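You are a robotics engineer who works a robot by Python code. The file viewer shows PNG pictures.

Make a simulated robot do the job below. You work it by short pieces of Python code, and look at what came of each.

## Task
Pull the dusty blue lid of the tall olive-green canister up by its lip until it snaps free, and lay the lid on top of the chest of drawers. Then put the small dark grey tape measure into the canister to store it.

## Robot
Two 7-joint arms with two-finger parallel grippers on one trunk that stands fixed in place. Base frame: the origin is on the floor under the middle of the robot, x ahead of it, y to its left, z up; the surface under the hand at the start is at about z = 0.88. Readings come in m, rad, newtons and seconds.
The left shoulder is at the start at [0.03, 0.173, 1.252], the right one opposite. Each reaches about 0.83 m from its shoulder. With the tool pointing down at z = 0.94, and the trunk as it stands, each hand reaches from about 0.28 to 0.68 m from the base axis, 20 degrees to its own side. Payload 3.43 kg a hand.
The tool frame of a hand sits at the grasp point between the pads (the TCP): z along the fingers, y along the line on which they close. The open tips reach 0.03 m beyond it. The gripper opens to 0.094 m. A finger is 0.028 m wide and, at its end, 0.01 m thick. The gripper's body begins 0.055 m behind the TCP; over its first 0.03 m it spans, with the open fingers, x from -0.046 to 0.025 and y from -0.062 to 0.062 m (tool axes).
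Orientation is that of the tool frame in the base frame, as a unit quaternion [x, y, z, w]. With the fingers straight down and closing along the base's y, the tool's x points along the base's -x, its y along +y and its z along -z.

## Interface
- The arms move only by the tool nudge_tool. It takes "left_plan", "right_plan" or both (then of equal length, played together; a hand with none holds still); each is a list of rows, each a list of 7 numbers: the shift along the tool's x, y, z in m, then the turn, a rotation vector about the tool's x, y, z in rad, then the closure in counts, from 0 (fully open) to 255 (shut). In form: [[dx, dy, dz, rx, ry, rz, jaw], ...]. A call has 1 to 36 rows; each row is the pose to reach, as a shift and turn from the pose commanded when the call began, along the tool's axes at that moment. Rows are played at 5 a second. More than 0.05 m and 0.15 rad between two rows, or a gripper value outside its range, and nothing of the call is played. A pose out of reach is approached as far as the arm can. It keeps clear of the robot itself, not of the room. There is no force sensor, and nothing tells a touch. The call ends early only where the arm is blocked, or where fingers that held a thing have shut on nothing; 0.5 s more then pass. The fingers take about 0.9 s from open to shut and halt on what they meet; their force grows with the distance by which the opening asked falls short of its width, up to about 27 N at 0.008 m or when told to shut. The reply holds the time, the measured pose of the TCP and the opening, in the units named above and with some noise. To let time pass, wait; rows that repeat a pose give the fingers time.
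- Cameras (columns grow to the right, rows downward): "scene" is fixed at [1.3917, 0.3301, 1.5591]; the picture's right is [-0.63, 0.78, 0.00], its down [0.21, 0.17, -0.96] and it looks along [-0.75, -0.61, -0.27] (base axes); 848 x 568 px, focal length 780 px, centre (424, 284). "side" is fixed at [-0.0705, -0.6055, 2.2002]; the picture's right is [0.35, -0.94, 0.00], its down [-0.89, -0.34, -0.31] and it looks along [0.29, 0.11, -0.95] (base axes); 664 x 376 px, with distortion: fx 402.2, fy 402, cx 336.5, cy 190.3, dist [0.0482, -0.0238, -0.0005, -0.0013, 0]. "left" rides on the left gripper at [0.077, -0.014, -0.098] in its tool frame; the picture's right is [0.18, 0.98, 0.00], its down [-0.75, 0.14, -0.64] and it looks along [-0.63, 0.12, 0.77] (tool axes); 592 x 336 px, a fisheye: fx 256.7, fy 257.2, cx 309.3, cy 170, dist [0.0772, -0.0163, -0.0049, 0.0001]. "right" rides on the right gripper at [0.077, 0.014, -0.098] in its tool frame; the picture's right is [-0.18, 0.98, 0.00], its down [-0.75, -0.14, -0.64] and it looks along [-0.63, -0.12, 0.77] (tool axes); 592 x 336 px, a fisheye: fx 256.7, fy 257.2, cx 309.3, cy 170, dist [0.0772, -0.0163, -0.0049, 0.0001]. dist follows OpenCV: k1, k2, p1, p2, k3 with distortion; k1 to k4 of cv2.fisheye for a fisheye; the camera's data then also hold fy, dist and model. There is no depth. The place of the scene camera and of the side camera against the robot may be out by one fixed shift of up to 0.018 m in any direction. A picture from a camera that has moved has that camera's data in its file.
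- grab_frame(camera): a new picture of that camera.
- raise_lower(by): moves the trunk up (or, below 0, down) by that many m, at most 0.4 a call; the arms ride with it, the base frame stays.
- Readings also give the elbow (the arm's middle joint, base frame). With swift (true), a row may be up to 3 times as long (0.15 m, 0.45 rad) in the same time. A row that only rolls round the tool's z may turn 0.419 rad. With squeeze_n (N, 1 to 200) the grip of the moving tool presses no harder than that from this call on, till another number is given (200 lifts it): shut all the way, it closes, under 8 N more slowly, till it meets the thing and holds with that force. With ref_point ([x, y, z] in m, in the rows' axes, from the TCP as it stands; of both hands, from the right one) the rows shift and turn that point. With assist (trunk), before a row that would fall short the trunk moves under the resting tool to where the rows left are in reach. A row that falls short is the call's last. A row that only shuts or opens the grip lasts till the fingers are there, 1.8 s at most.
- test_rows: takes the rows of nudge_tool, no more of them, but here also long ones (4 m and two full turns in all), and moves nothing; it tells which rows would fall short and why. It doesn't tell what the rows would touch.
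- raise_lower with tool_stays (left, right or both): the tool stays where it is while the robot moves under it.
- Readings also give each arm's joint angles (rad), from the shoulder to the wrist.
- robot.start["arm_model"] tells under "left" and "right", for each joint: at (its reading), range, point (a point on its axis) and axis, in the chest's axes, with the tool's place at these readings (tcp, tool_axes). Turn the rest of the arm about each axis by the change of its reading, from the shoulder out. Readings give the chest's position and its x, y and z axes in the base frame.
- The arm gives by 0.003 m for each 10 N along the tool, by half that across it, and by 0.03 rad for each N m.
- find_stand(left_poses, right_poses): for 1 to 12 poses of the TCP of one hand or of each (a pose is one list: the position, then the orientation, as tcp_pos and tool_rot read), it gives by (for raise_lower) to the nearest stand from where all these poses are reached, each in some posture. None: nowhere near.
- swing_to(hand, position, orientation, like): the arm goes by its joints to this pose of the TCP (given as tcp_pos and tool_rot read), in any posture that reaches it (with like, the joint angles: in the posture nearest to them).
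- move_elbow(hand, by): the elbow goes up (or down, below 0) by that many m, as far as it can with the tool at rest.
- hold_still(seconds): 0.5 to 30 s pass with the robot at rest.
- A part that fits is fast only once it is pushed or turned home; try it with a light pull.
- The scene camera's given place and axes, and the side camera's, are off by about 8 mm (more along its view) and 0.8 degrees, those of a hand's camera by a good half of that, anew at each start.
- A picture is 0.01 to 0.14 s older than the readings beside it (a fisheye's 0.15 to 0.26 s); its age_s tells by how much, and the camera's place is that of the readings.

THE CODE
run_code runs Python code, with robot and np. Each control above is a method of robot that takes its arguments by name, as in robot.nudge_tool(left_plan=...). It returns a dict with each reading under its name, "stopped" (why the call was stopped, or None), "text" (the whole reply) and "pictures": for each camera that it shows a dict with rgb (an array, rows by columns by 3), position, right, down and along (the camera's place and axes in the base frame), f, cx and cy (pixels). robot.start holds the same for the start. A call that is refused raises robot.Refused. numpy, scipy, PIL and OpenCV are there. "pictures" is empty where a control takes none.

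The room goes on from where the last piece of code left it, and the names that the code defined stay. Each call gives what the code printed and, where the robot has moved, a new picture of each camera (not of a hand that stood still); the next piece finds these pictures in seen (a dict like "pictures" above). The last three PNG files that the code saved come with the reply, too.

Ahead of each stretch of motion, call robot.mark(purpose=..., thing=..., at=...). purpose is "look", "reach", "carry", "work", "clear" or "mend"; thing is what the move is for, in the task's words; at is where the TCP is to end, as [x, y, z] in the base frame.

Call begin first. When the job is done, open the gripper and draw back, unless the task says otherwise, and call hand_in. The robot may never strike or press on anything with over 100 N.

Request:
begin()

```text
The code runs in /workdir/runs/start0.
t: 0.0
left_tcp_pos: [0.3594, -0.0563, 1.3905]
left_tool_rot: [0.0, 1.0, 0.0, 0.0]
left_gripper_width: 0.094
left_joint angles: [-0.784, 0.445, 0.012, 1.351, -0.248, 1.6, 0.82]
left_elbow: [0.1496, 0.1566, 1.5493]
right_tcp_pos: [0.2763, -0.4085, 1.4523]
right_tool_rot: [0.0, 1.0, 0.0, 0.0]
right_gripper_width: 0.0939
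right_joint angles: [0.606, -0.134, 0.227, 1.34, -0.302, 1.789, -0.466]
right_elbow: [0.0263, -0.2737, 1.5595]
trunk travel left (down, up): [-0.368, 0.042]
chest position: [-0.0012, -0.0005, 1.2529]
chest axes: [[1.0, -0.0002, 0.0], [0.0002, 1.0, 0.0], [0.0, 0.0, 1.0]]
at 0 s; pictures: scene, right, left, side
```

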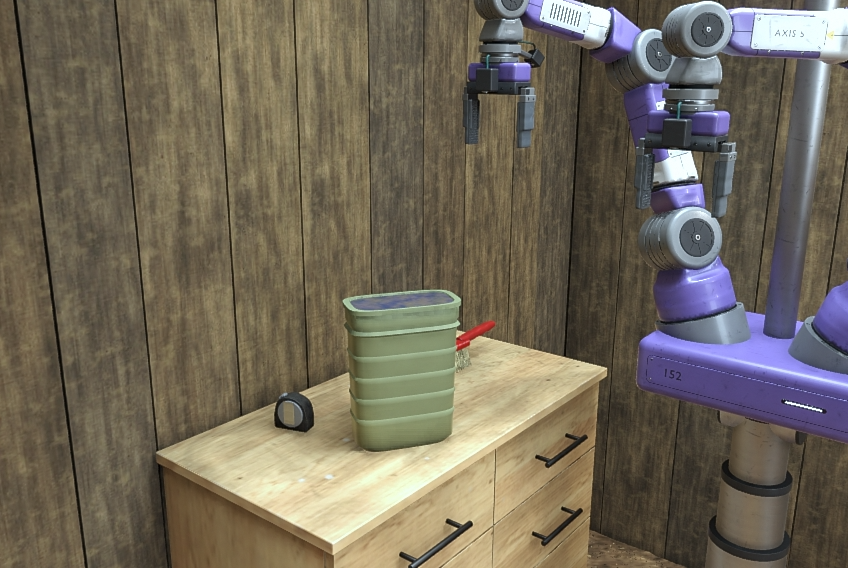

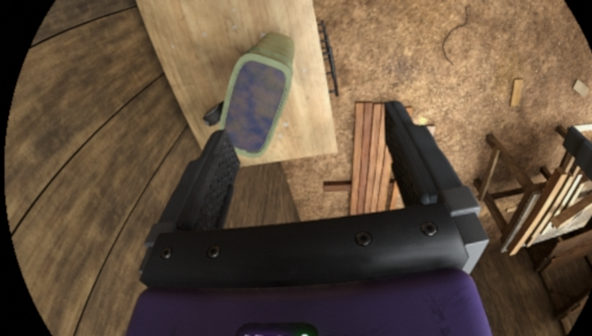

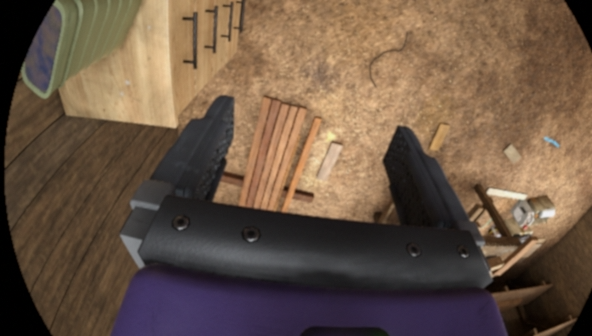

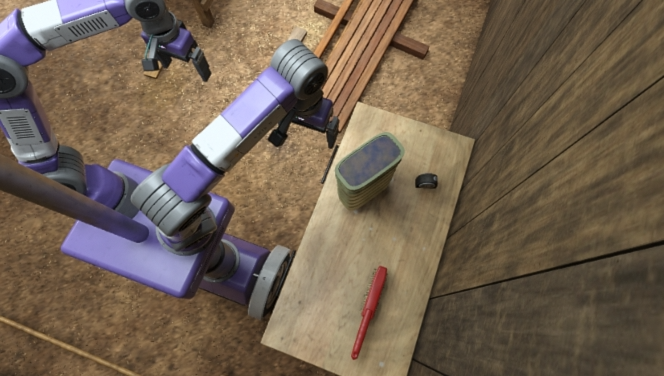

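```python
import cv2, json
from PIL import Image
S=robot.start
print(S.keys())
print(S['arm_model'])
for k,p in S['pictures'].items():
    print(k,{a:(b if a!='rgb' else b.shape) for a,b in p.items()})
def crop(p,box,s,name):
    im=Image.fromarray(p['rgb']).crop(box); im=im.resize((im.width*s,im.height*s),Image.BICUBIC); im.save(name)
P=S['pictures']
crop(P['scene'],(260,270,510,470),5,'a.png')
crop(P['side'],(310,110,460,230),8,'b.png')
crop(P['right'],(180,10,340,180),6,'c.png')
```

```text
dict_keys(['stopped', 'text', 't', 'left_tcp_pos', 'left_tool_rot', 'left_gripper_width', 'left_joint angles', 'left_elbow', 'right_tcp_pos', 'right_tool_rot', 'right_gripper_width', 'right_joint angles', 'right_elbow', 'trunk travel left (down, up)', 'chest position', 'chest axes', 'pictures', 'arm_model'])
{'left': {'at': [-0.78418, 0.44471, 0.01274, 1.35036, -0.24784, 1.60082, 0.82048], 'range': [[-2.25147, 2.25147], [-1.46608, 2.05949], [-2.56563, 2.56563], [0.03491, 2.56563], [-2.86234, 2.86234], [-2.00713, 2.00713], [-3.00197, 3.00197]], 'point': [[0.03, 0.1192, -0.1485], [0.03, 0.1734, 0.0], [0.0595, 0.1758, 0.0921], [0.1506, 0.1544, 0.3005], [0.2211, 0.0915, 0.3378], [0.359, -0.0565, 0.3439], [0.359, -0.0565, 0.2739]], 'axis': [[0.0, 0.3429, 0.9394], [0.7062, 0.6651, -0.2428], [-0.3046, -0.0242, -0.9522], [0.7143, 0.6555, -0.2451], [-0.6815, 0.7312, -0.0302], [0.7316, 0.6818, 0.0], [-0.0001, 0.0, 1.0]], 'slides': [False, False, False, False, False, False, False], 'tcp': [0.359, -0.0565, 0.1389], 'tool_axes': [[-1.0, 0.0002, -0.0001], [0.0002, 1.0, 0.0], [0.0001, 0.0, -1.0]]}, 'right': {'at': [0.60476, -0.13456, 0.22742, 1.34006, -0.30177, 1.78896, -0.46565], 'range': [[-2.25147, 2.25147], [-1.46608, 2.05949], [-2.56563, 2.56563], [0.03491, 2.56563], [-2.86234, 2.86234], [-2.00713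, 2.00713], [-3.00197, 3.00197]], 'point': [[0.03, -0.1192, -0.1485], [0.03, -0.1734, 0.0], [0.0193, -0.1994, 0.0926], [0.0272, -0.2736, 0.3085], [0.099, -0.3214, 0.3622], [0.2756, -0.4099, 0.4062], [0.2756, -0.4099, 0.3362]], 'axis': [[0.0, 0.3429, -0.9394], [0.5686, 0.7727, 0.2821], [-0.1104, -0.2681, 0.9571], [0.3703, 0.8825, 0.29], [0.8727, -0.4374, 0.217], [0.4482, 0.894, -0.0002], [0.0005, -0.0005, -1.0]], 'slides': [False, False, False, False, False, False, False], 'tcp': [0.2757, -0.41, 0.2012], 'tool_axes': [[-1.0, -0.0009, -0.0005], [-0.0009, 1.0, -0.0005], [0.0005, -0.0005, -1.0]]}}
scene {'position': array([1.3917, 0.3301, 1.5591]), 'right': array([-0.6305,  0.7762,  0.    ]), 'down': array([ 0.2119,  0.1721, -0.962 ]), 'along': array([-0.7467, -0.6065, -0.273 ]), 'f': 780.3, 'cx': 424.0, 'cy': 284.0, 'age_s': 0.045, 'rgb': (568, 848, 3)}
right {'position': array([ 0.1984, -0.3958,  1.5507]), 'right': array([ 1.829e-01,  9.831e-01, -7.000e-04]), 'down': array([ 0.753 , -0.1396,  0.6431]), 'along': array([ 0.6321, -0.1181, -0.7658]), 'f': 256.7, 'cx': 309.3, 'cy': 170.0, 'fy': 257.2, 'dist': array([ 0.0772, -0.0163, -0.0049,  0.0001]), 'model': 'fisheye', 'age_s': 0.187, 'rgb': (336, 592, 3)}
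left {'position': array([ 0.2821, -0.0711,  1.4875]), 'right': array([-1.832e-01,  9.831e-01, -9.000e-04]), 'down': array([0.7542, 0.1411, 0.6413]), 'along': array([ 0.6305,  0.1169, -0.7673]), 'f': 256.7, 'cx': 309.3, 'cy': 170.0, 'fy': 257.2, 'dist': array([ 0.0772, -0.0163, -0.0049,  0.0001]), 'model': 'fisheye', 'age_s': 0.193, 'rgb': (336, 592, 3)}
side {'position': array([-0.0705, -0.6055,  2.2002]), 'right': array([ 0.3531, -0.9356,  0.    ]), 'down': array([-0.8881, -0.3351, -0.3147]), 'along': array([ 0.2945,  0.1111, -0.9492]), 'f': 402.2, 'cx': 336.5, 'cy': 190.3, 'fy': 402.0, 'dist': array([ 0.0482, -0.0238, -0.0005, -0.0013,  0.    ]), 'model': 'radial', 'age_s': 0.046, 'rgb': (376, 664, 3)}
at 0 s; pictures: a.png, b.png, c.png
```

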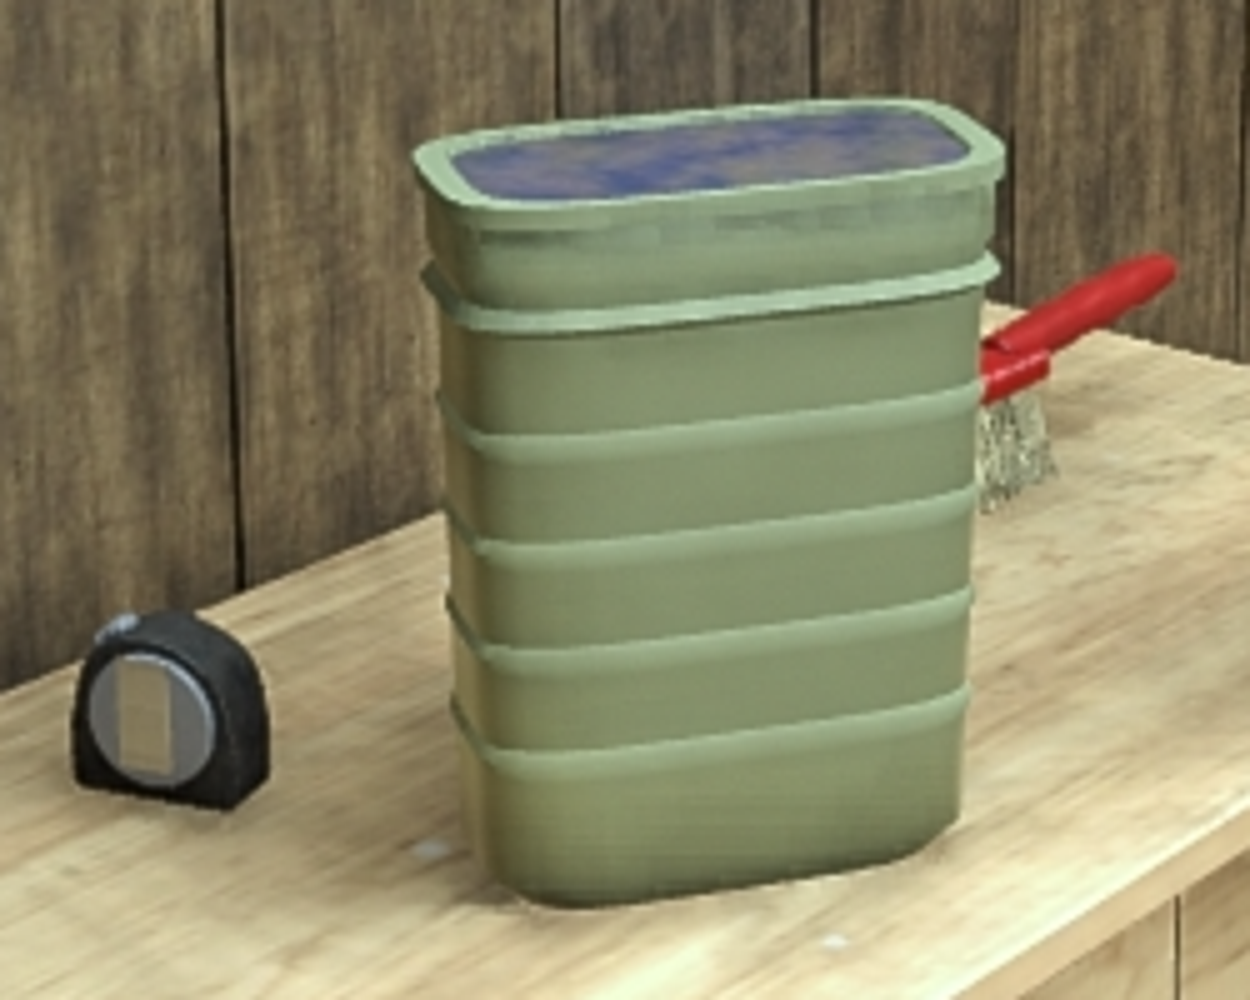

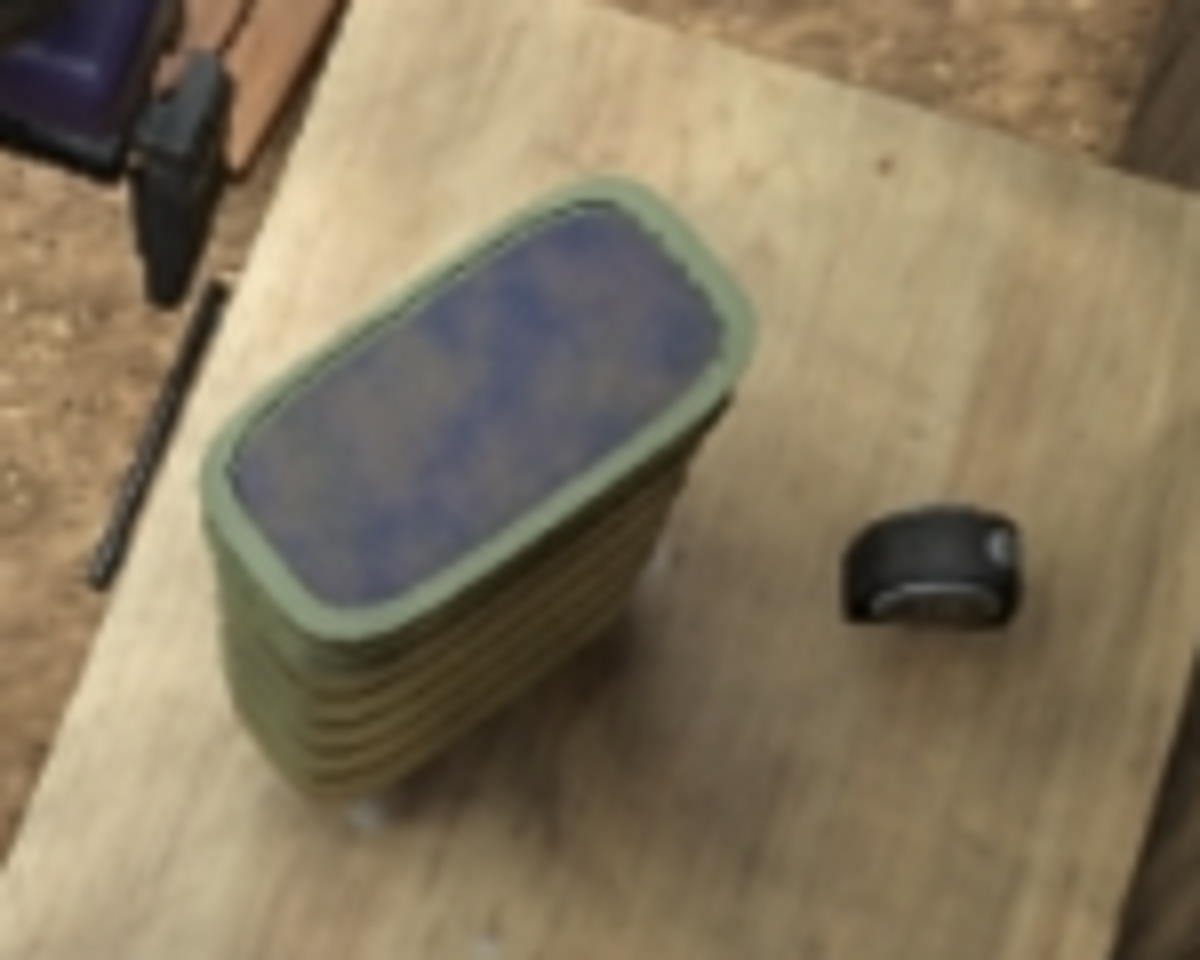

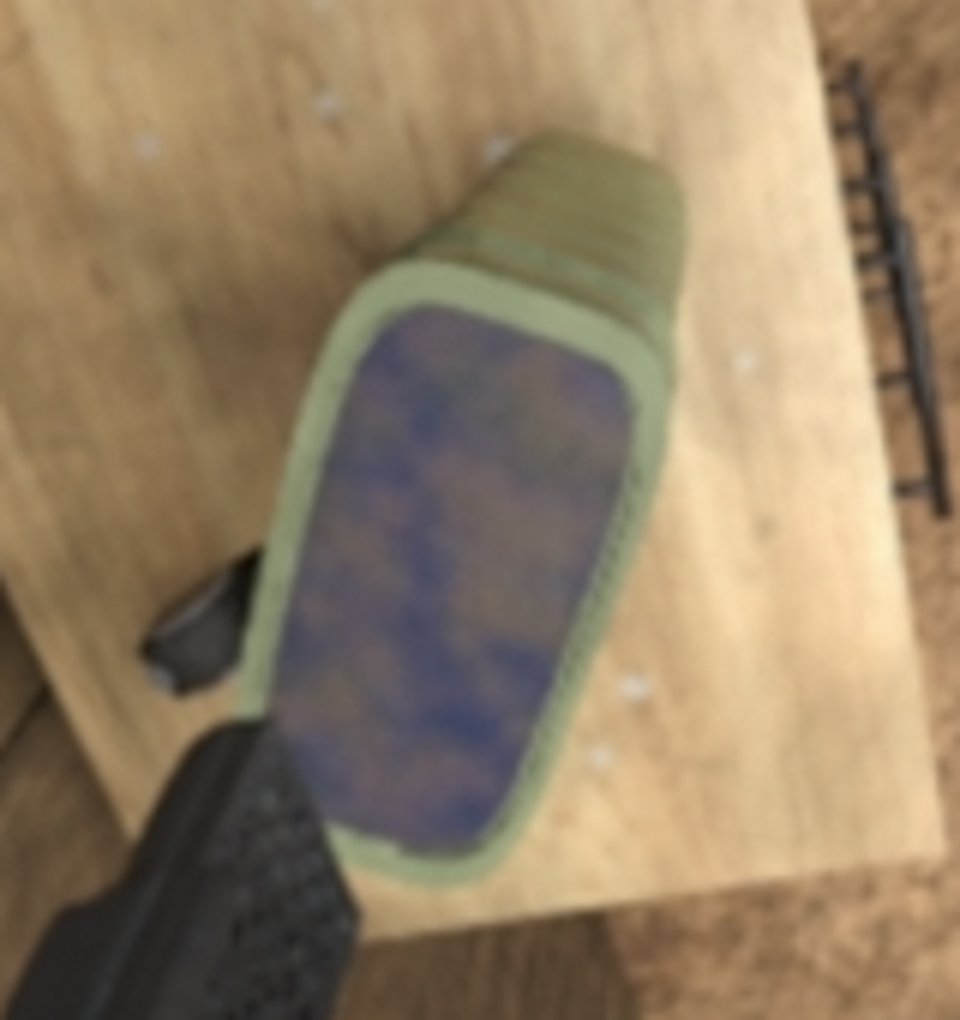

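```python
from scipy.spatial.transform import Rotation as Rot
from scipy.optimize import least_squares
def Kof(p): return np.array([[p['f'],0,p['cx']],[0,p.get('fy',p['f']),p['cy']],[0,0,1.]])
def Rc(p): return np.array([p['right'],p['down'],p['along']]).T
def ray(p,uv):
    uv=np.array(uv,float).reshape(-1,1,2)
    m=p.get('model')
    if m=='fisheye': n=cv2.fisheye.undistortPoints(uv,Kof(p),np.array(p['dist'],float))
    elif m=='radial': n=cv2.undistortPoints(uv,Kof(p),np.array(p['dist'],float))
    else: n=cv2.undistortPoints(uv,Kof(p),None)
    n=n.reshape(-1,2); d=np.c_[n,np.ones(len(n))]@Rc(p).T
    d/=np.linalg.norm(d,axis=1)[:,None]
    return d.squeeze()
def proj(p,X):
    X=np.array(X,float).reshape(-1,3); c=(X-p['position'])@np.linalg.inv(Rc(p)).T
    m=p.get('model')
    if m=='fisheye':
        r=np.hypot(c[:,0],c[:,1]); th=np.arctan2(r,c[:,2]); k=p['dist']
        td=th*(1+k[0]*th**2+k[1]*th**4+k[2]*th**6+k[3]*th**8)
        uv=np.c_[p['f']*td*c[:,0]/r+p['cx'],p['fy']*td*c[:,1]/r+p['cy']]
    else:
        uv=cv2.projectPoints(c.reshape(-1,1,3),np.zeros(3),np.zeros(3),Kof(p),np.array(p['dist'],float) if m else None)[0].reshape(-1,2)
    return uv.squeeze()
def onz(p,uv,z):
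    d=np.atleast_2d(ray(p,uv)); t=(z-p['position'][2])/d[:,2]
    return (p['position']+d*t[:,None]).squeeze()
def tri(*obs):
    A=np.zeros((3,3));b=np.zeros(3)
    for p,uv in obs:
        d=ray(p,uv);M=np.eye(3)-np.outer(d,d);A+=M;b+=M@p['position']
    X=np.linalg.solve(A,b)
    return X,[np.round(proj(p,X)-uv,1) for p,uv in obs]
def avg(cam,n=8):
    fs=[robot.grab_frame(camera=cam)['pictures'][cam] for i in range(n)]
    p=dict(fs[-1]); p['rgb']=np.mean([f['rgb'].astype(float) for f in fs],0).round().astype(np.uint8)
    for k in ['position','right','down','along']: p[k]=np.mean([f[k] for f in fs],0)
    return p
A0={c:avg(c) for c in ['scene','side','right','left']}
np.set_printoptions(precision=4,suppress=True)
# chest corners
print(tri((P['scene'],(334,544)),(P['side'],(359,101)),(P['right'],(337,152)),(P['left'],(177,127))))
print(tri((P['scene'],(156,453)),(P['side'],(475,139)),(P['left'],(65,115))))
print(tri((P['scene'],(607,368)),(P['side'],(261,342))))
crop(A0['scene'],(335,280,475,350),9,'a.png')
crop(A0['left'],(10,0,150,125),8,'b.png')
crop(A0['scene'],(430,0,780,240),4,'c.png')
```

```text
(array([ 0.6996, -0.3991,  0.8732]), [array([1.7, 3.8]), array([-1.5, -0.3]), array([-0.5,  0.3]), array([-2.8,  0.4])])
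(array([ 0.7026, -0.8517,  0.8729]), [array([2.4, 1.9]), array([ 0.8, -0.3]), array([-0.6,  0.6])])
(array([-0.1987, -0.4085,  0.8728]), [array([ 0.8, -0.1]), array([ 0.6, -0.1])])
at 0 s; pictures: a.png, b.png, c.png
```

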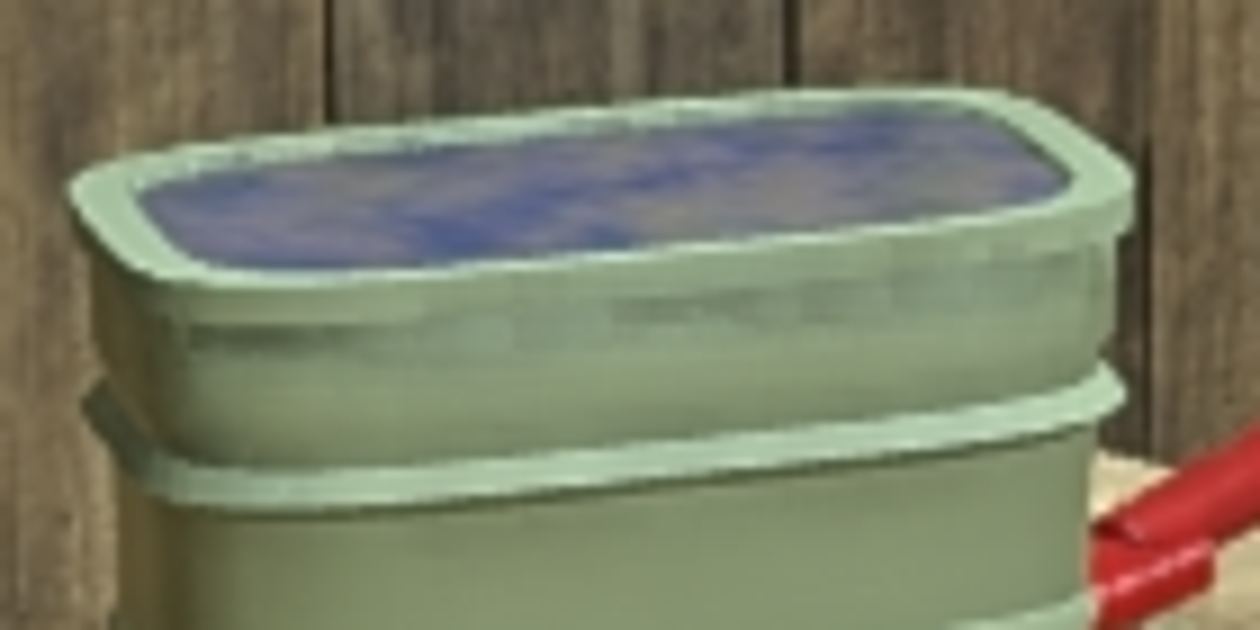

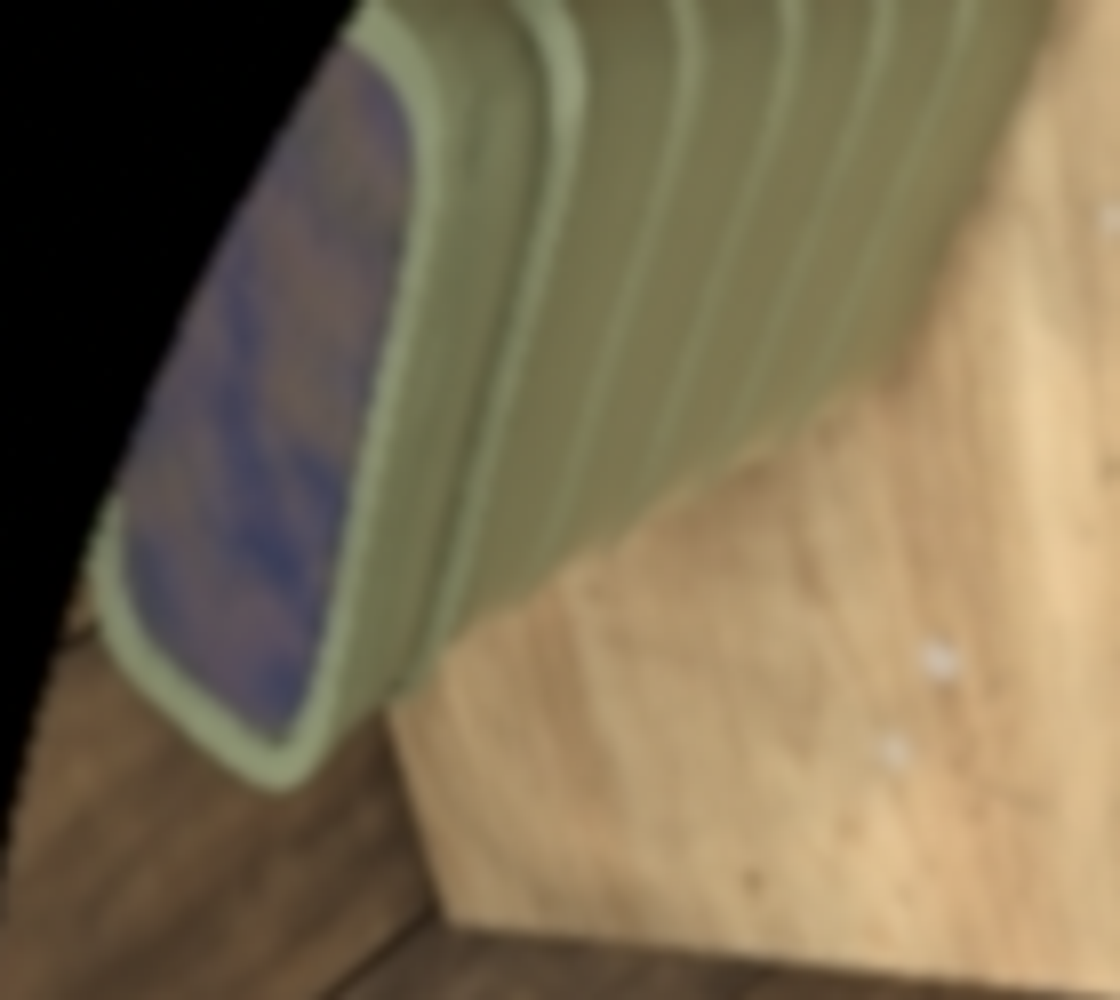

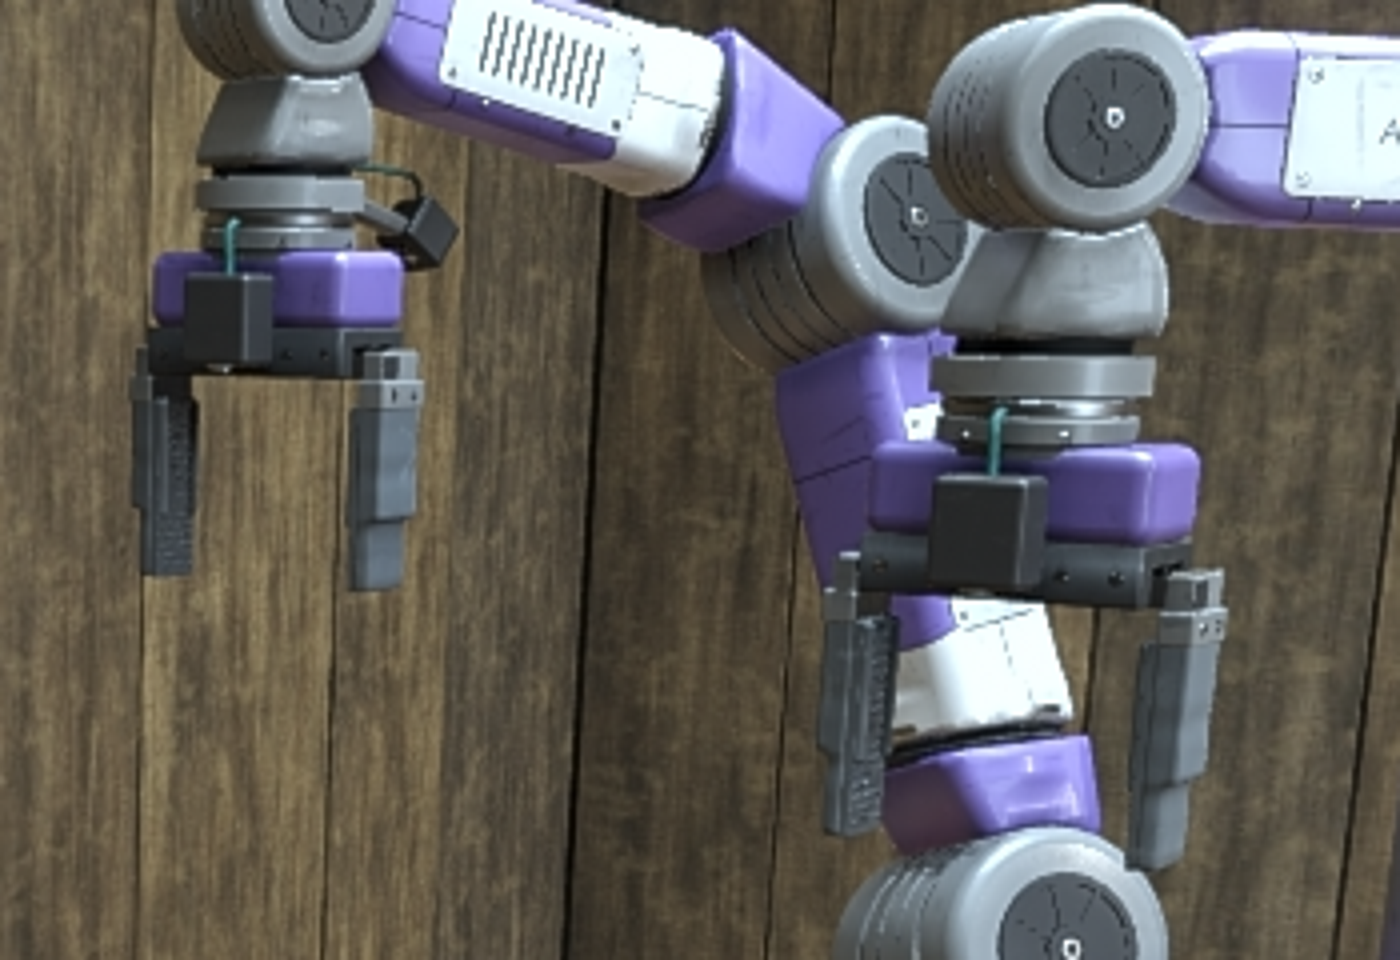

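```python
def rect(p,z,c,half=0.14,res=0.0005):
    n=int(2*half/res); u=(np.arange(n)-n/2)*res
    Y,X=np.meshgrid(c[1]-u,c[0]-u)  # up=+x, left=+y
    uv=proj(p,np.c_[X.ravel(),Y.ravel(),np.full(X.size,z)]).reshape(n,n,2).astype(np.float32)
    return cv2.remap(p['rgb'],uv[...,0],uv[...,1],cv2.INTER_CUBIC)
print(tri((A0['scene'],(402,300.5)),(A0['side'],(369.5,160)),(A0['right'],(254.5,108))))
for z in [1.12]:
    ims=[rect(A0[c],z,(0.37,-0.55)) for c in ['scene','side','right','left']]
    Image.fromarray(np.vstack([np.hstack(ims[:2]),np.hstack(ims[2:])])).save('a.png')
print(tri((A0['scene'],(296,393.5)),(A0['side'],(427,178))))
```

```text
(array([ 0.3777, -0.5355,  1.1458]), [array([3.8, 2.4]), array([-0.3, -1.3]), array([-4.4,  1.8])])
(array([ 0.4691, -0.7286,  0.9461]), [array([3. , 0.9]), array([ 1.7, -0.7])])
at 0 s; pictures: a.png
```

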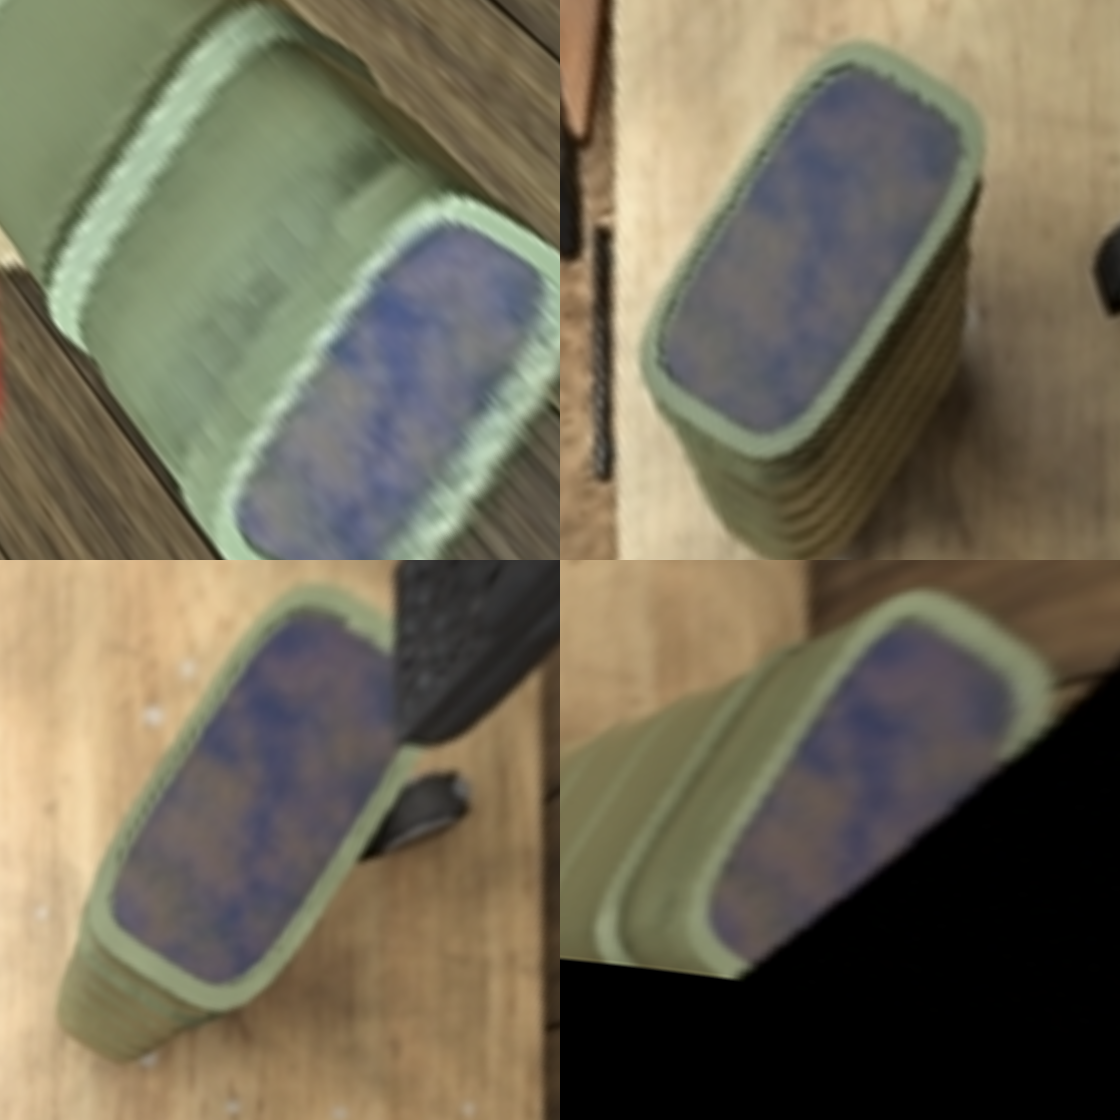

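```python
ims=[rect(A0[c],1.145,(0.37,-0.53)) for c in ['scene','side','right','left']]
Image.fromarray(np.vstack([np.hstack(ims[:2]),np.hstack(ims[2:])])).save('a.png')
crop(A0['side'],(120,0,500,376),3,'b.png')
crop(A0['scene'],(140,270,640,568),3,'c.png')
```

```text
at 0 s; pictures: a.png, b.png, c.png
```

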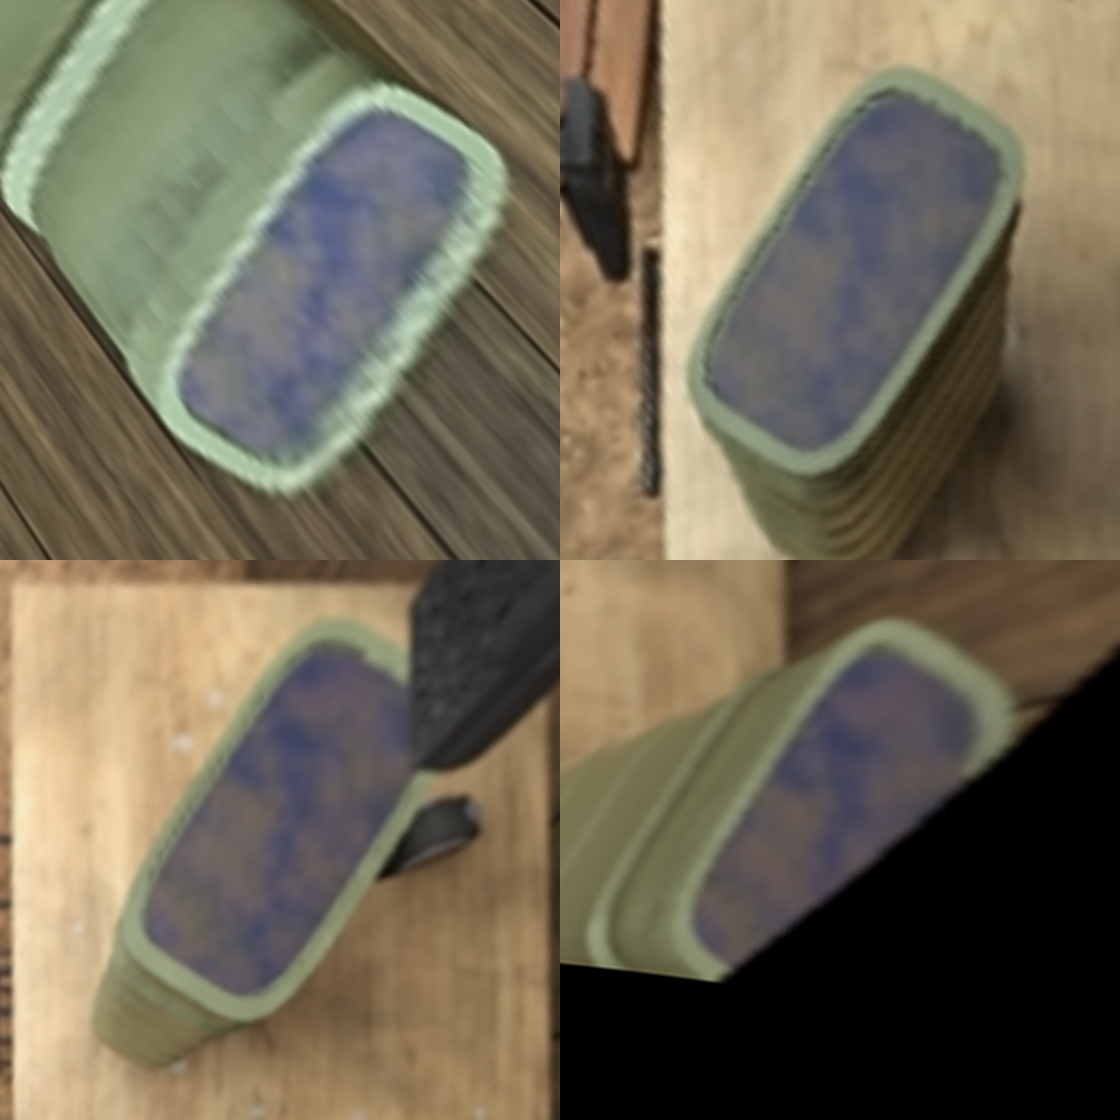

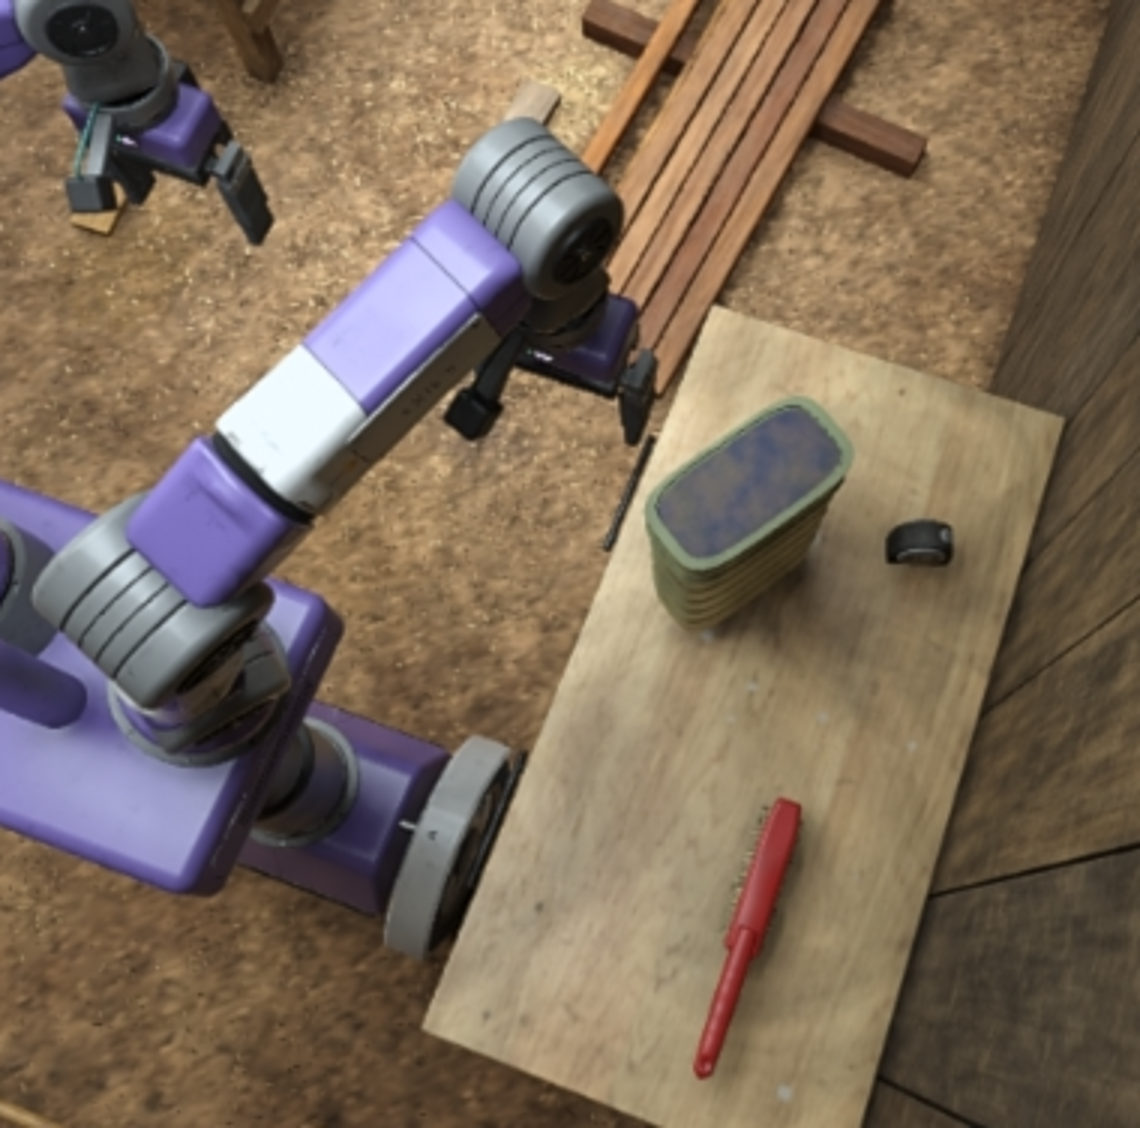

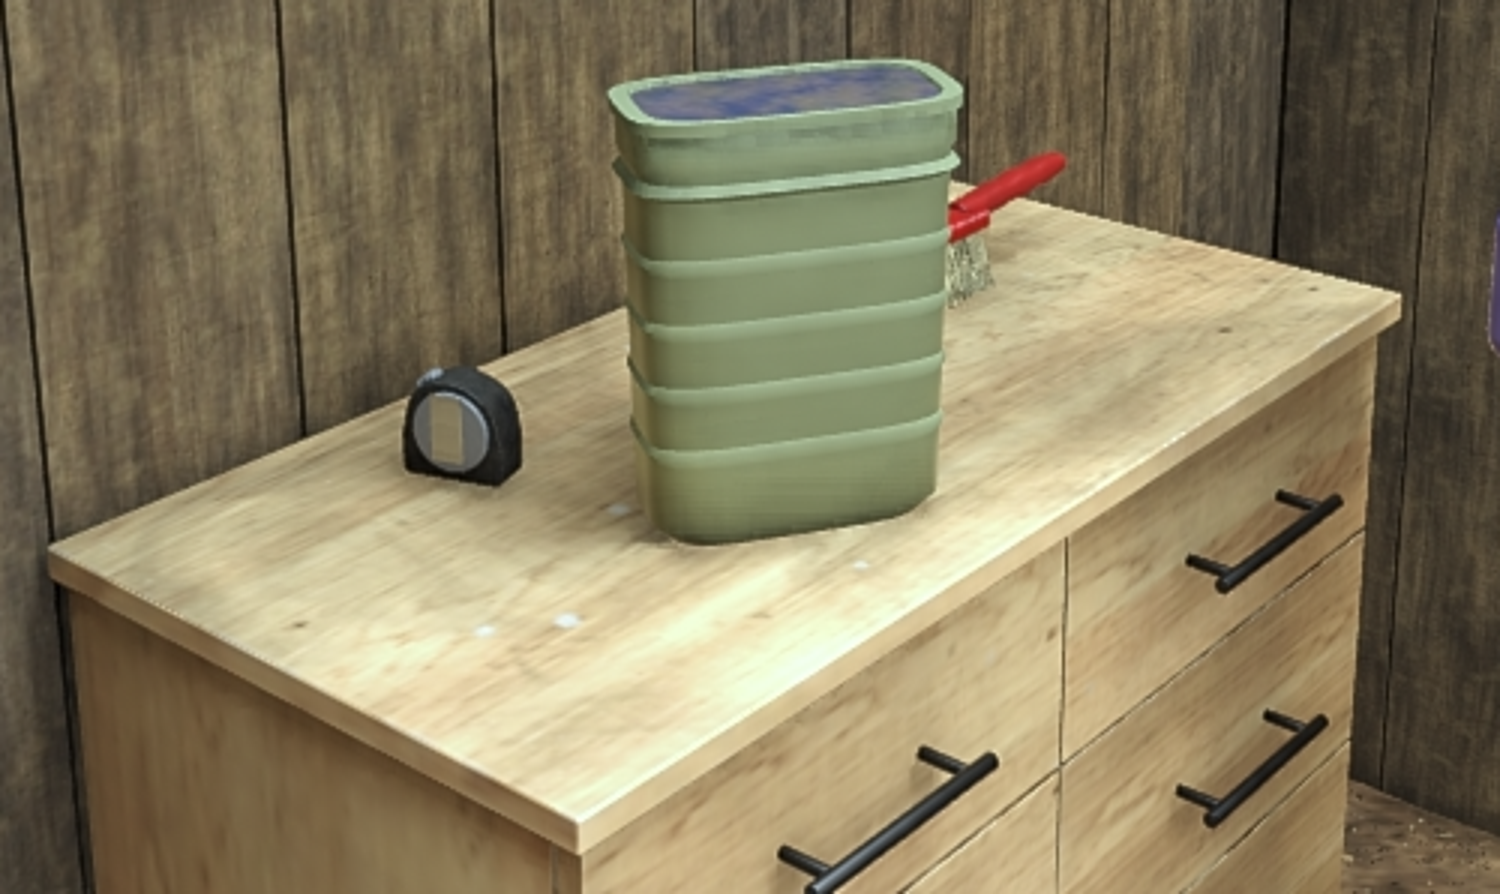

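```python
def grid(im,step=100):
    im=im.copy()
    for x in range(0,im.shape[1],step):
        cv2.line(im,(x,0),(x,8),(255,0,0),1); cv2.putText(im,str(x),(x+2,20),0,0.4,(255,0,0),1)
    for y in range(0,im.shape[0],step):
        cv2.line(im,(0,y),(8,y),(255,0,0),1); cv2.putText(im,str(y),(10,y+4),0,0.4,(255,0,0),1)
    return im
ZT=0.875
for c,n in zip(['scene','side','right'],'abc'):
    Image.fromarray(grid(rect(A0[c],ZT,(0.27,-0.62),half=0.52,res=0.001)[:,220:820].repeat(1,0))).save(n+'.png')
```

```text
at 0 s; pictures: a.png, b.png, c.png
```

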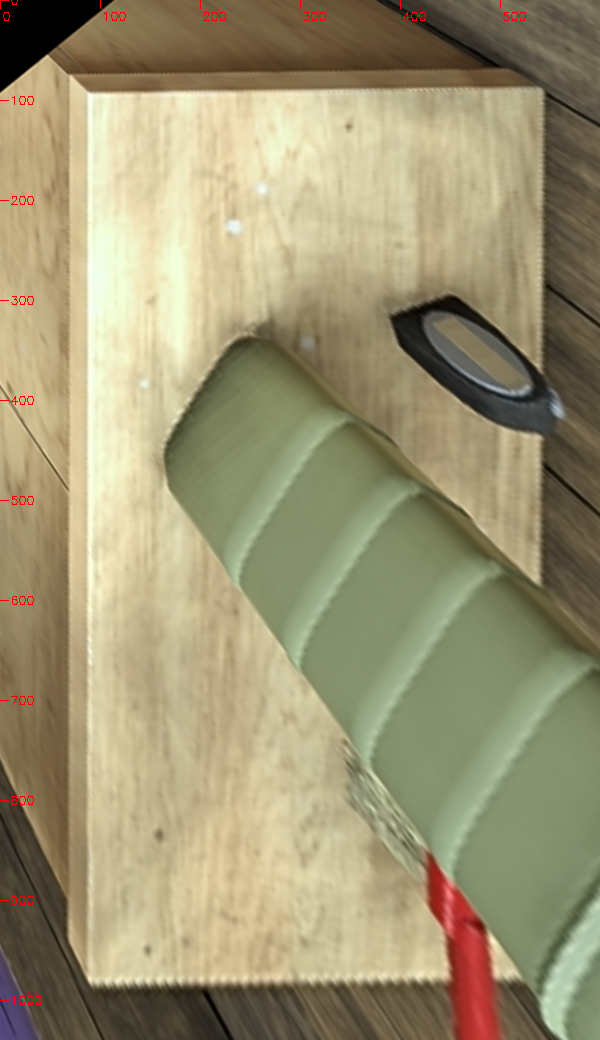

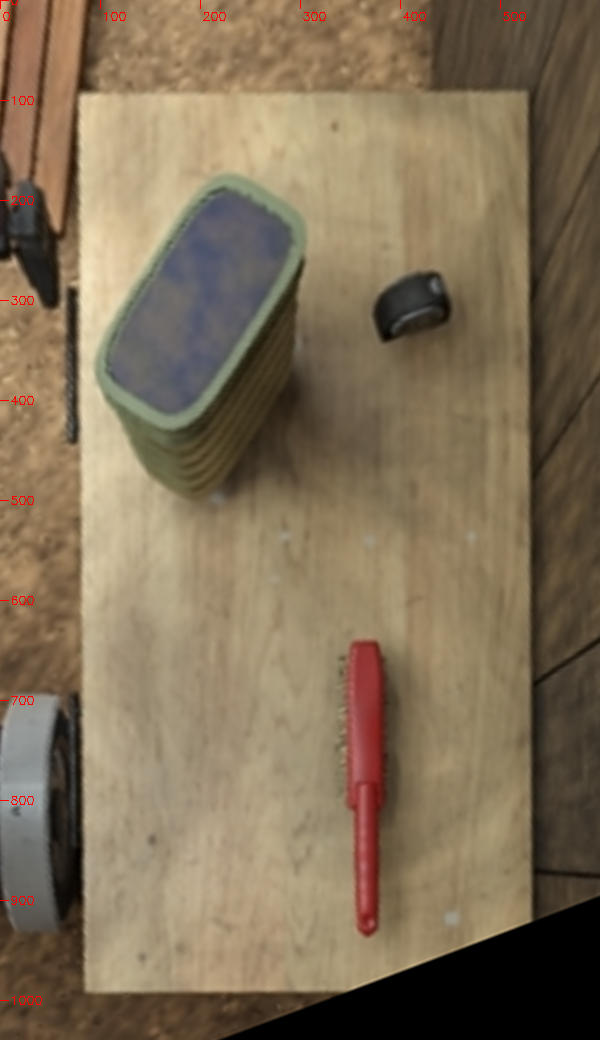

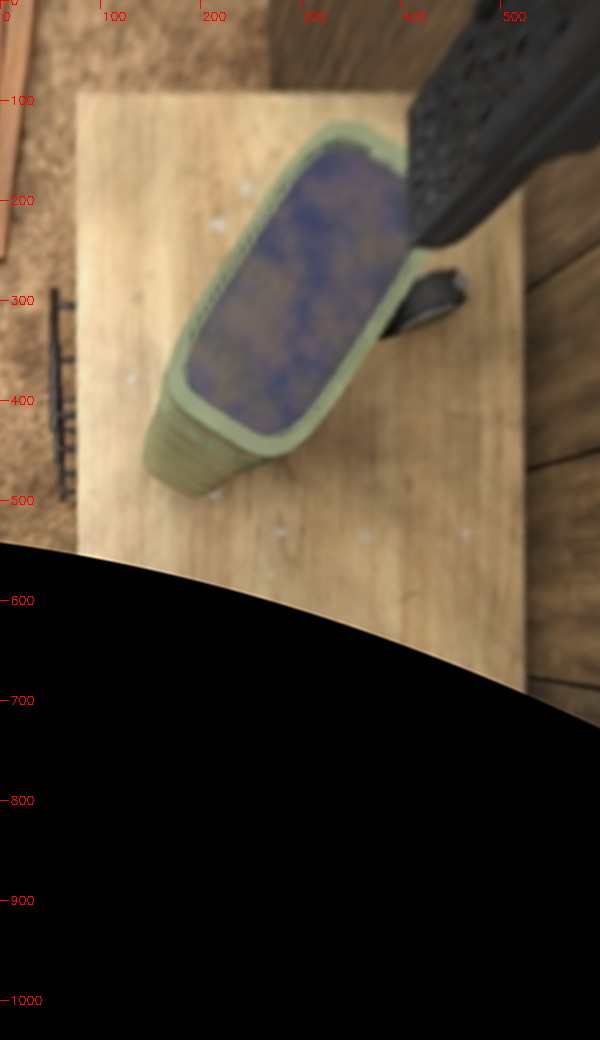

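```python
def cropg(p,box,s,step=10):
    im=Image.fromarray(p['rgb']).crop(box); im=np.array(im.resize((im.width*s,im.height*s),Image.BICUBIC))
    return im
Image.fromarray(grid(rect(A0['left'],ZT,(0.27,-0.62),half=0.52,res=0.001)[:600,220:820])).save('a.png')
def Tof(pos,q): return np.array(pos,float),Rot.from_quat(q).as_matrix()
def tips(pos,q,w):
    p,R=Tof(pos,q)
    L=[[sx*0.014,sy*(w/2+t),0.03] for sy in(-1,1) for t in (0,0.01) for sx in (-1,1)]
    return p+np.array(L)@R.T
def over(p,box,s,pts,col=(255,0,0),r=2):
    im=cropg(p,box,s)
    for u,v in np.atleast_2d(proj(p,pts)):
        cv2.circle(im,(int((u+.5-box[0])*s),int((v+.5-box[1])*s)),r,col,-1)
    return im
TR=tips(S['right_tcp_pos'],S['right_tool_rot'],0.094);TL=tips(S['left_tcp_pos'],S['left_tool_rot'],0.094)
a=over(A0['scene'],(450,100,560,160),8,TR);b=over(A0['scene'],(625,170,735,230),8,TL)
Image.fromarray(np.vstack([a,b])).save('b.png')
a=over(A0['right'],(170,80,450,200),4,TR);b=over(A0['left'],(170,80,450,200),4,TL)
Image.fromarray(np.vstack([a,b])).save('c.png')
```

```text
at 0 s; pictures: a.png, b.png, c.png
```

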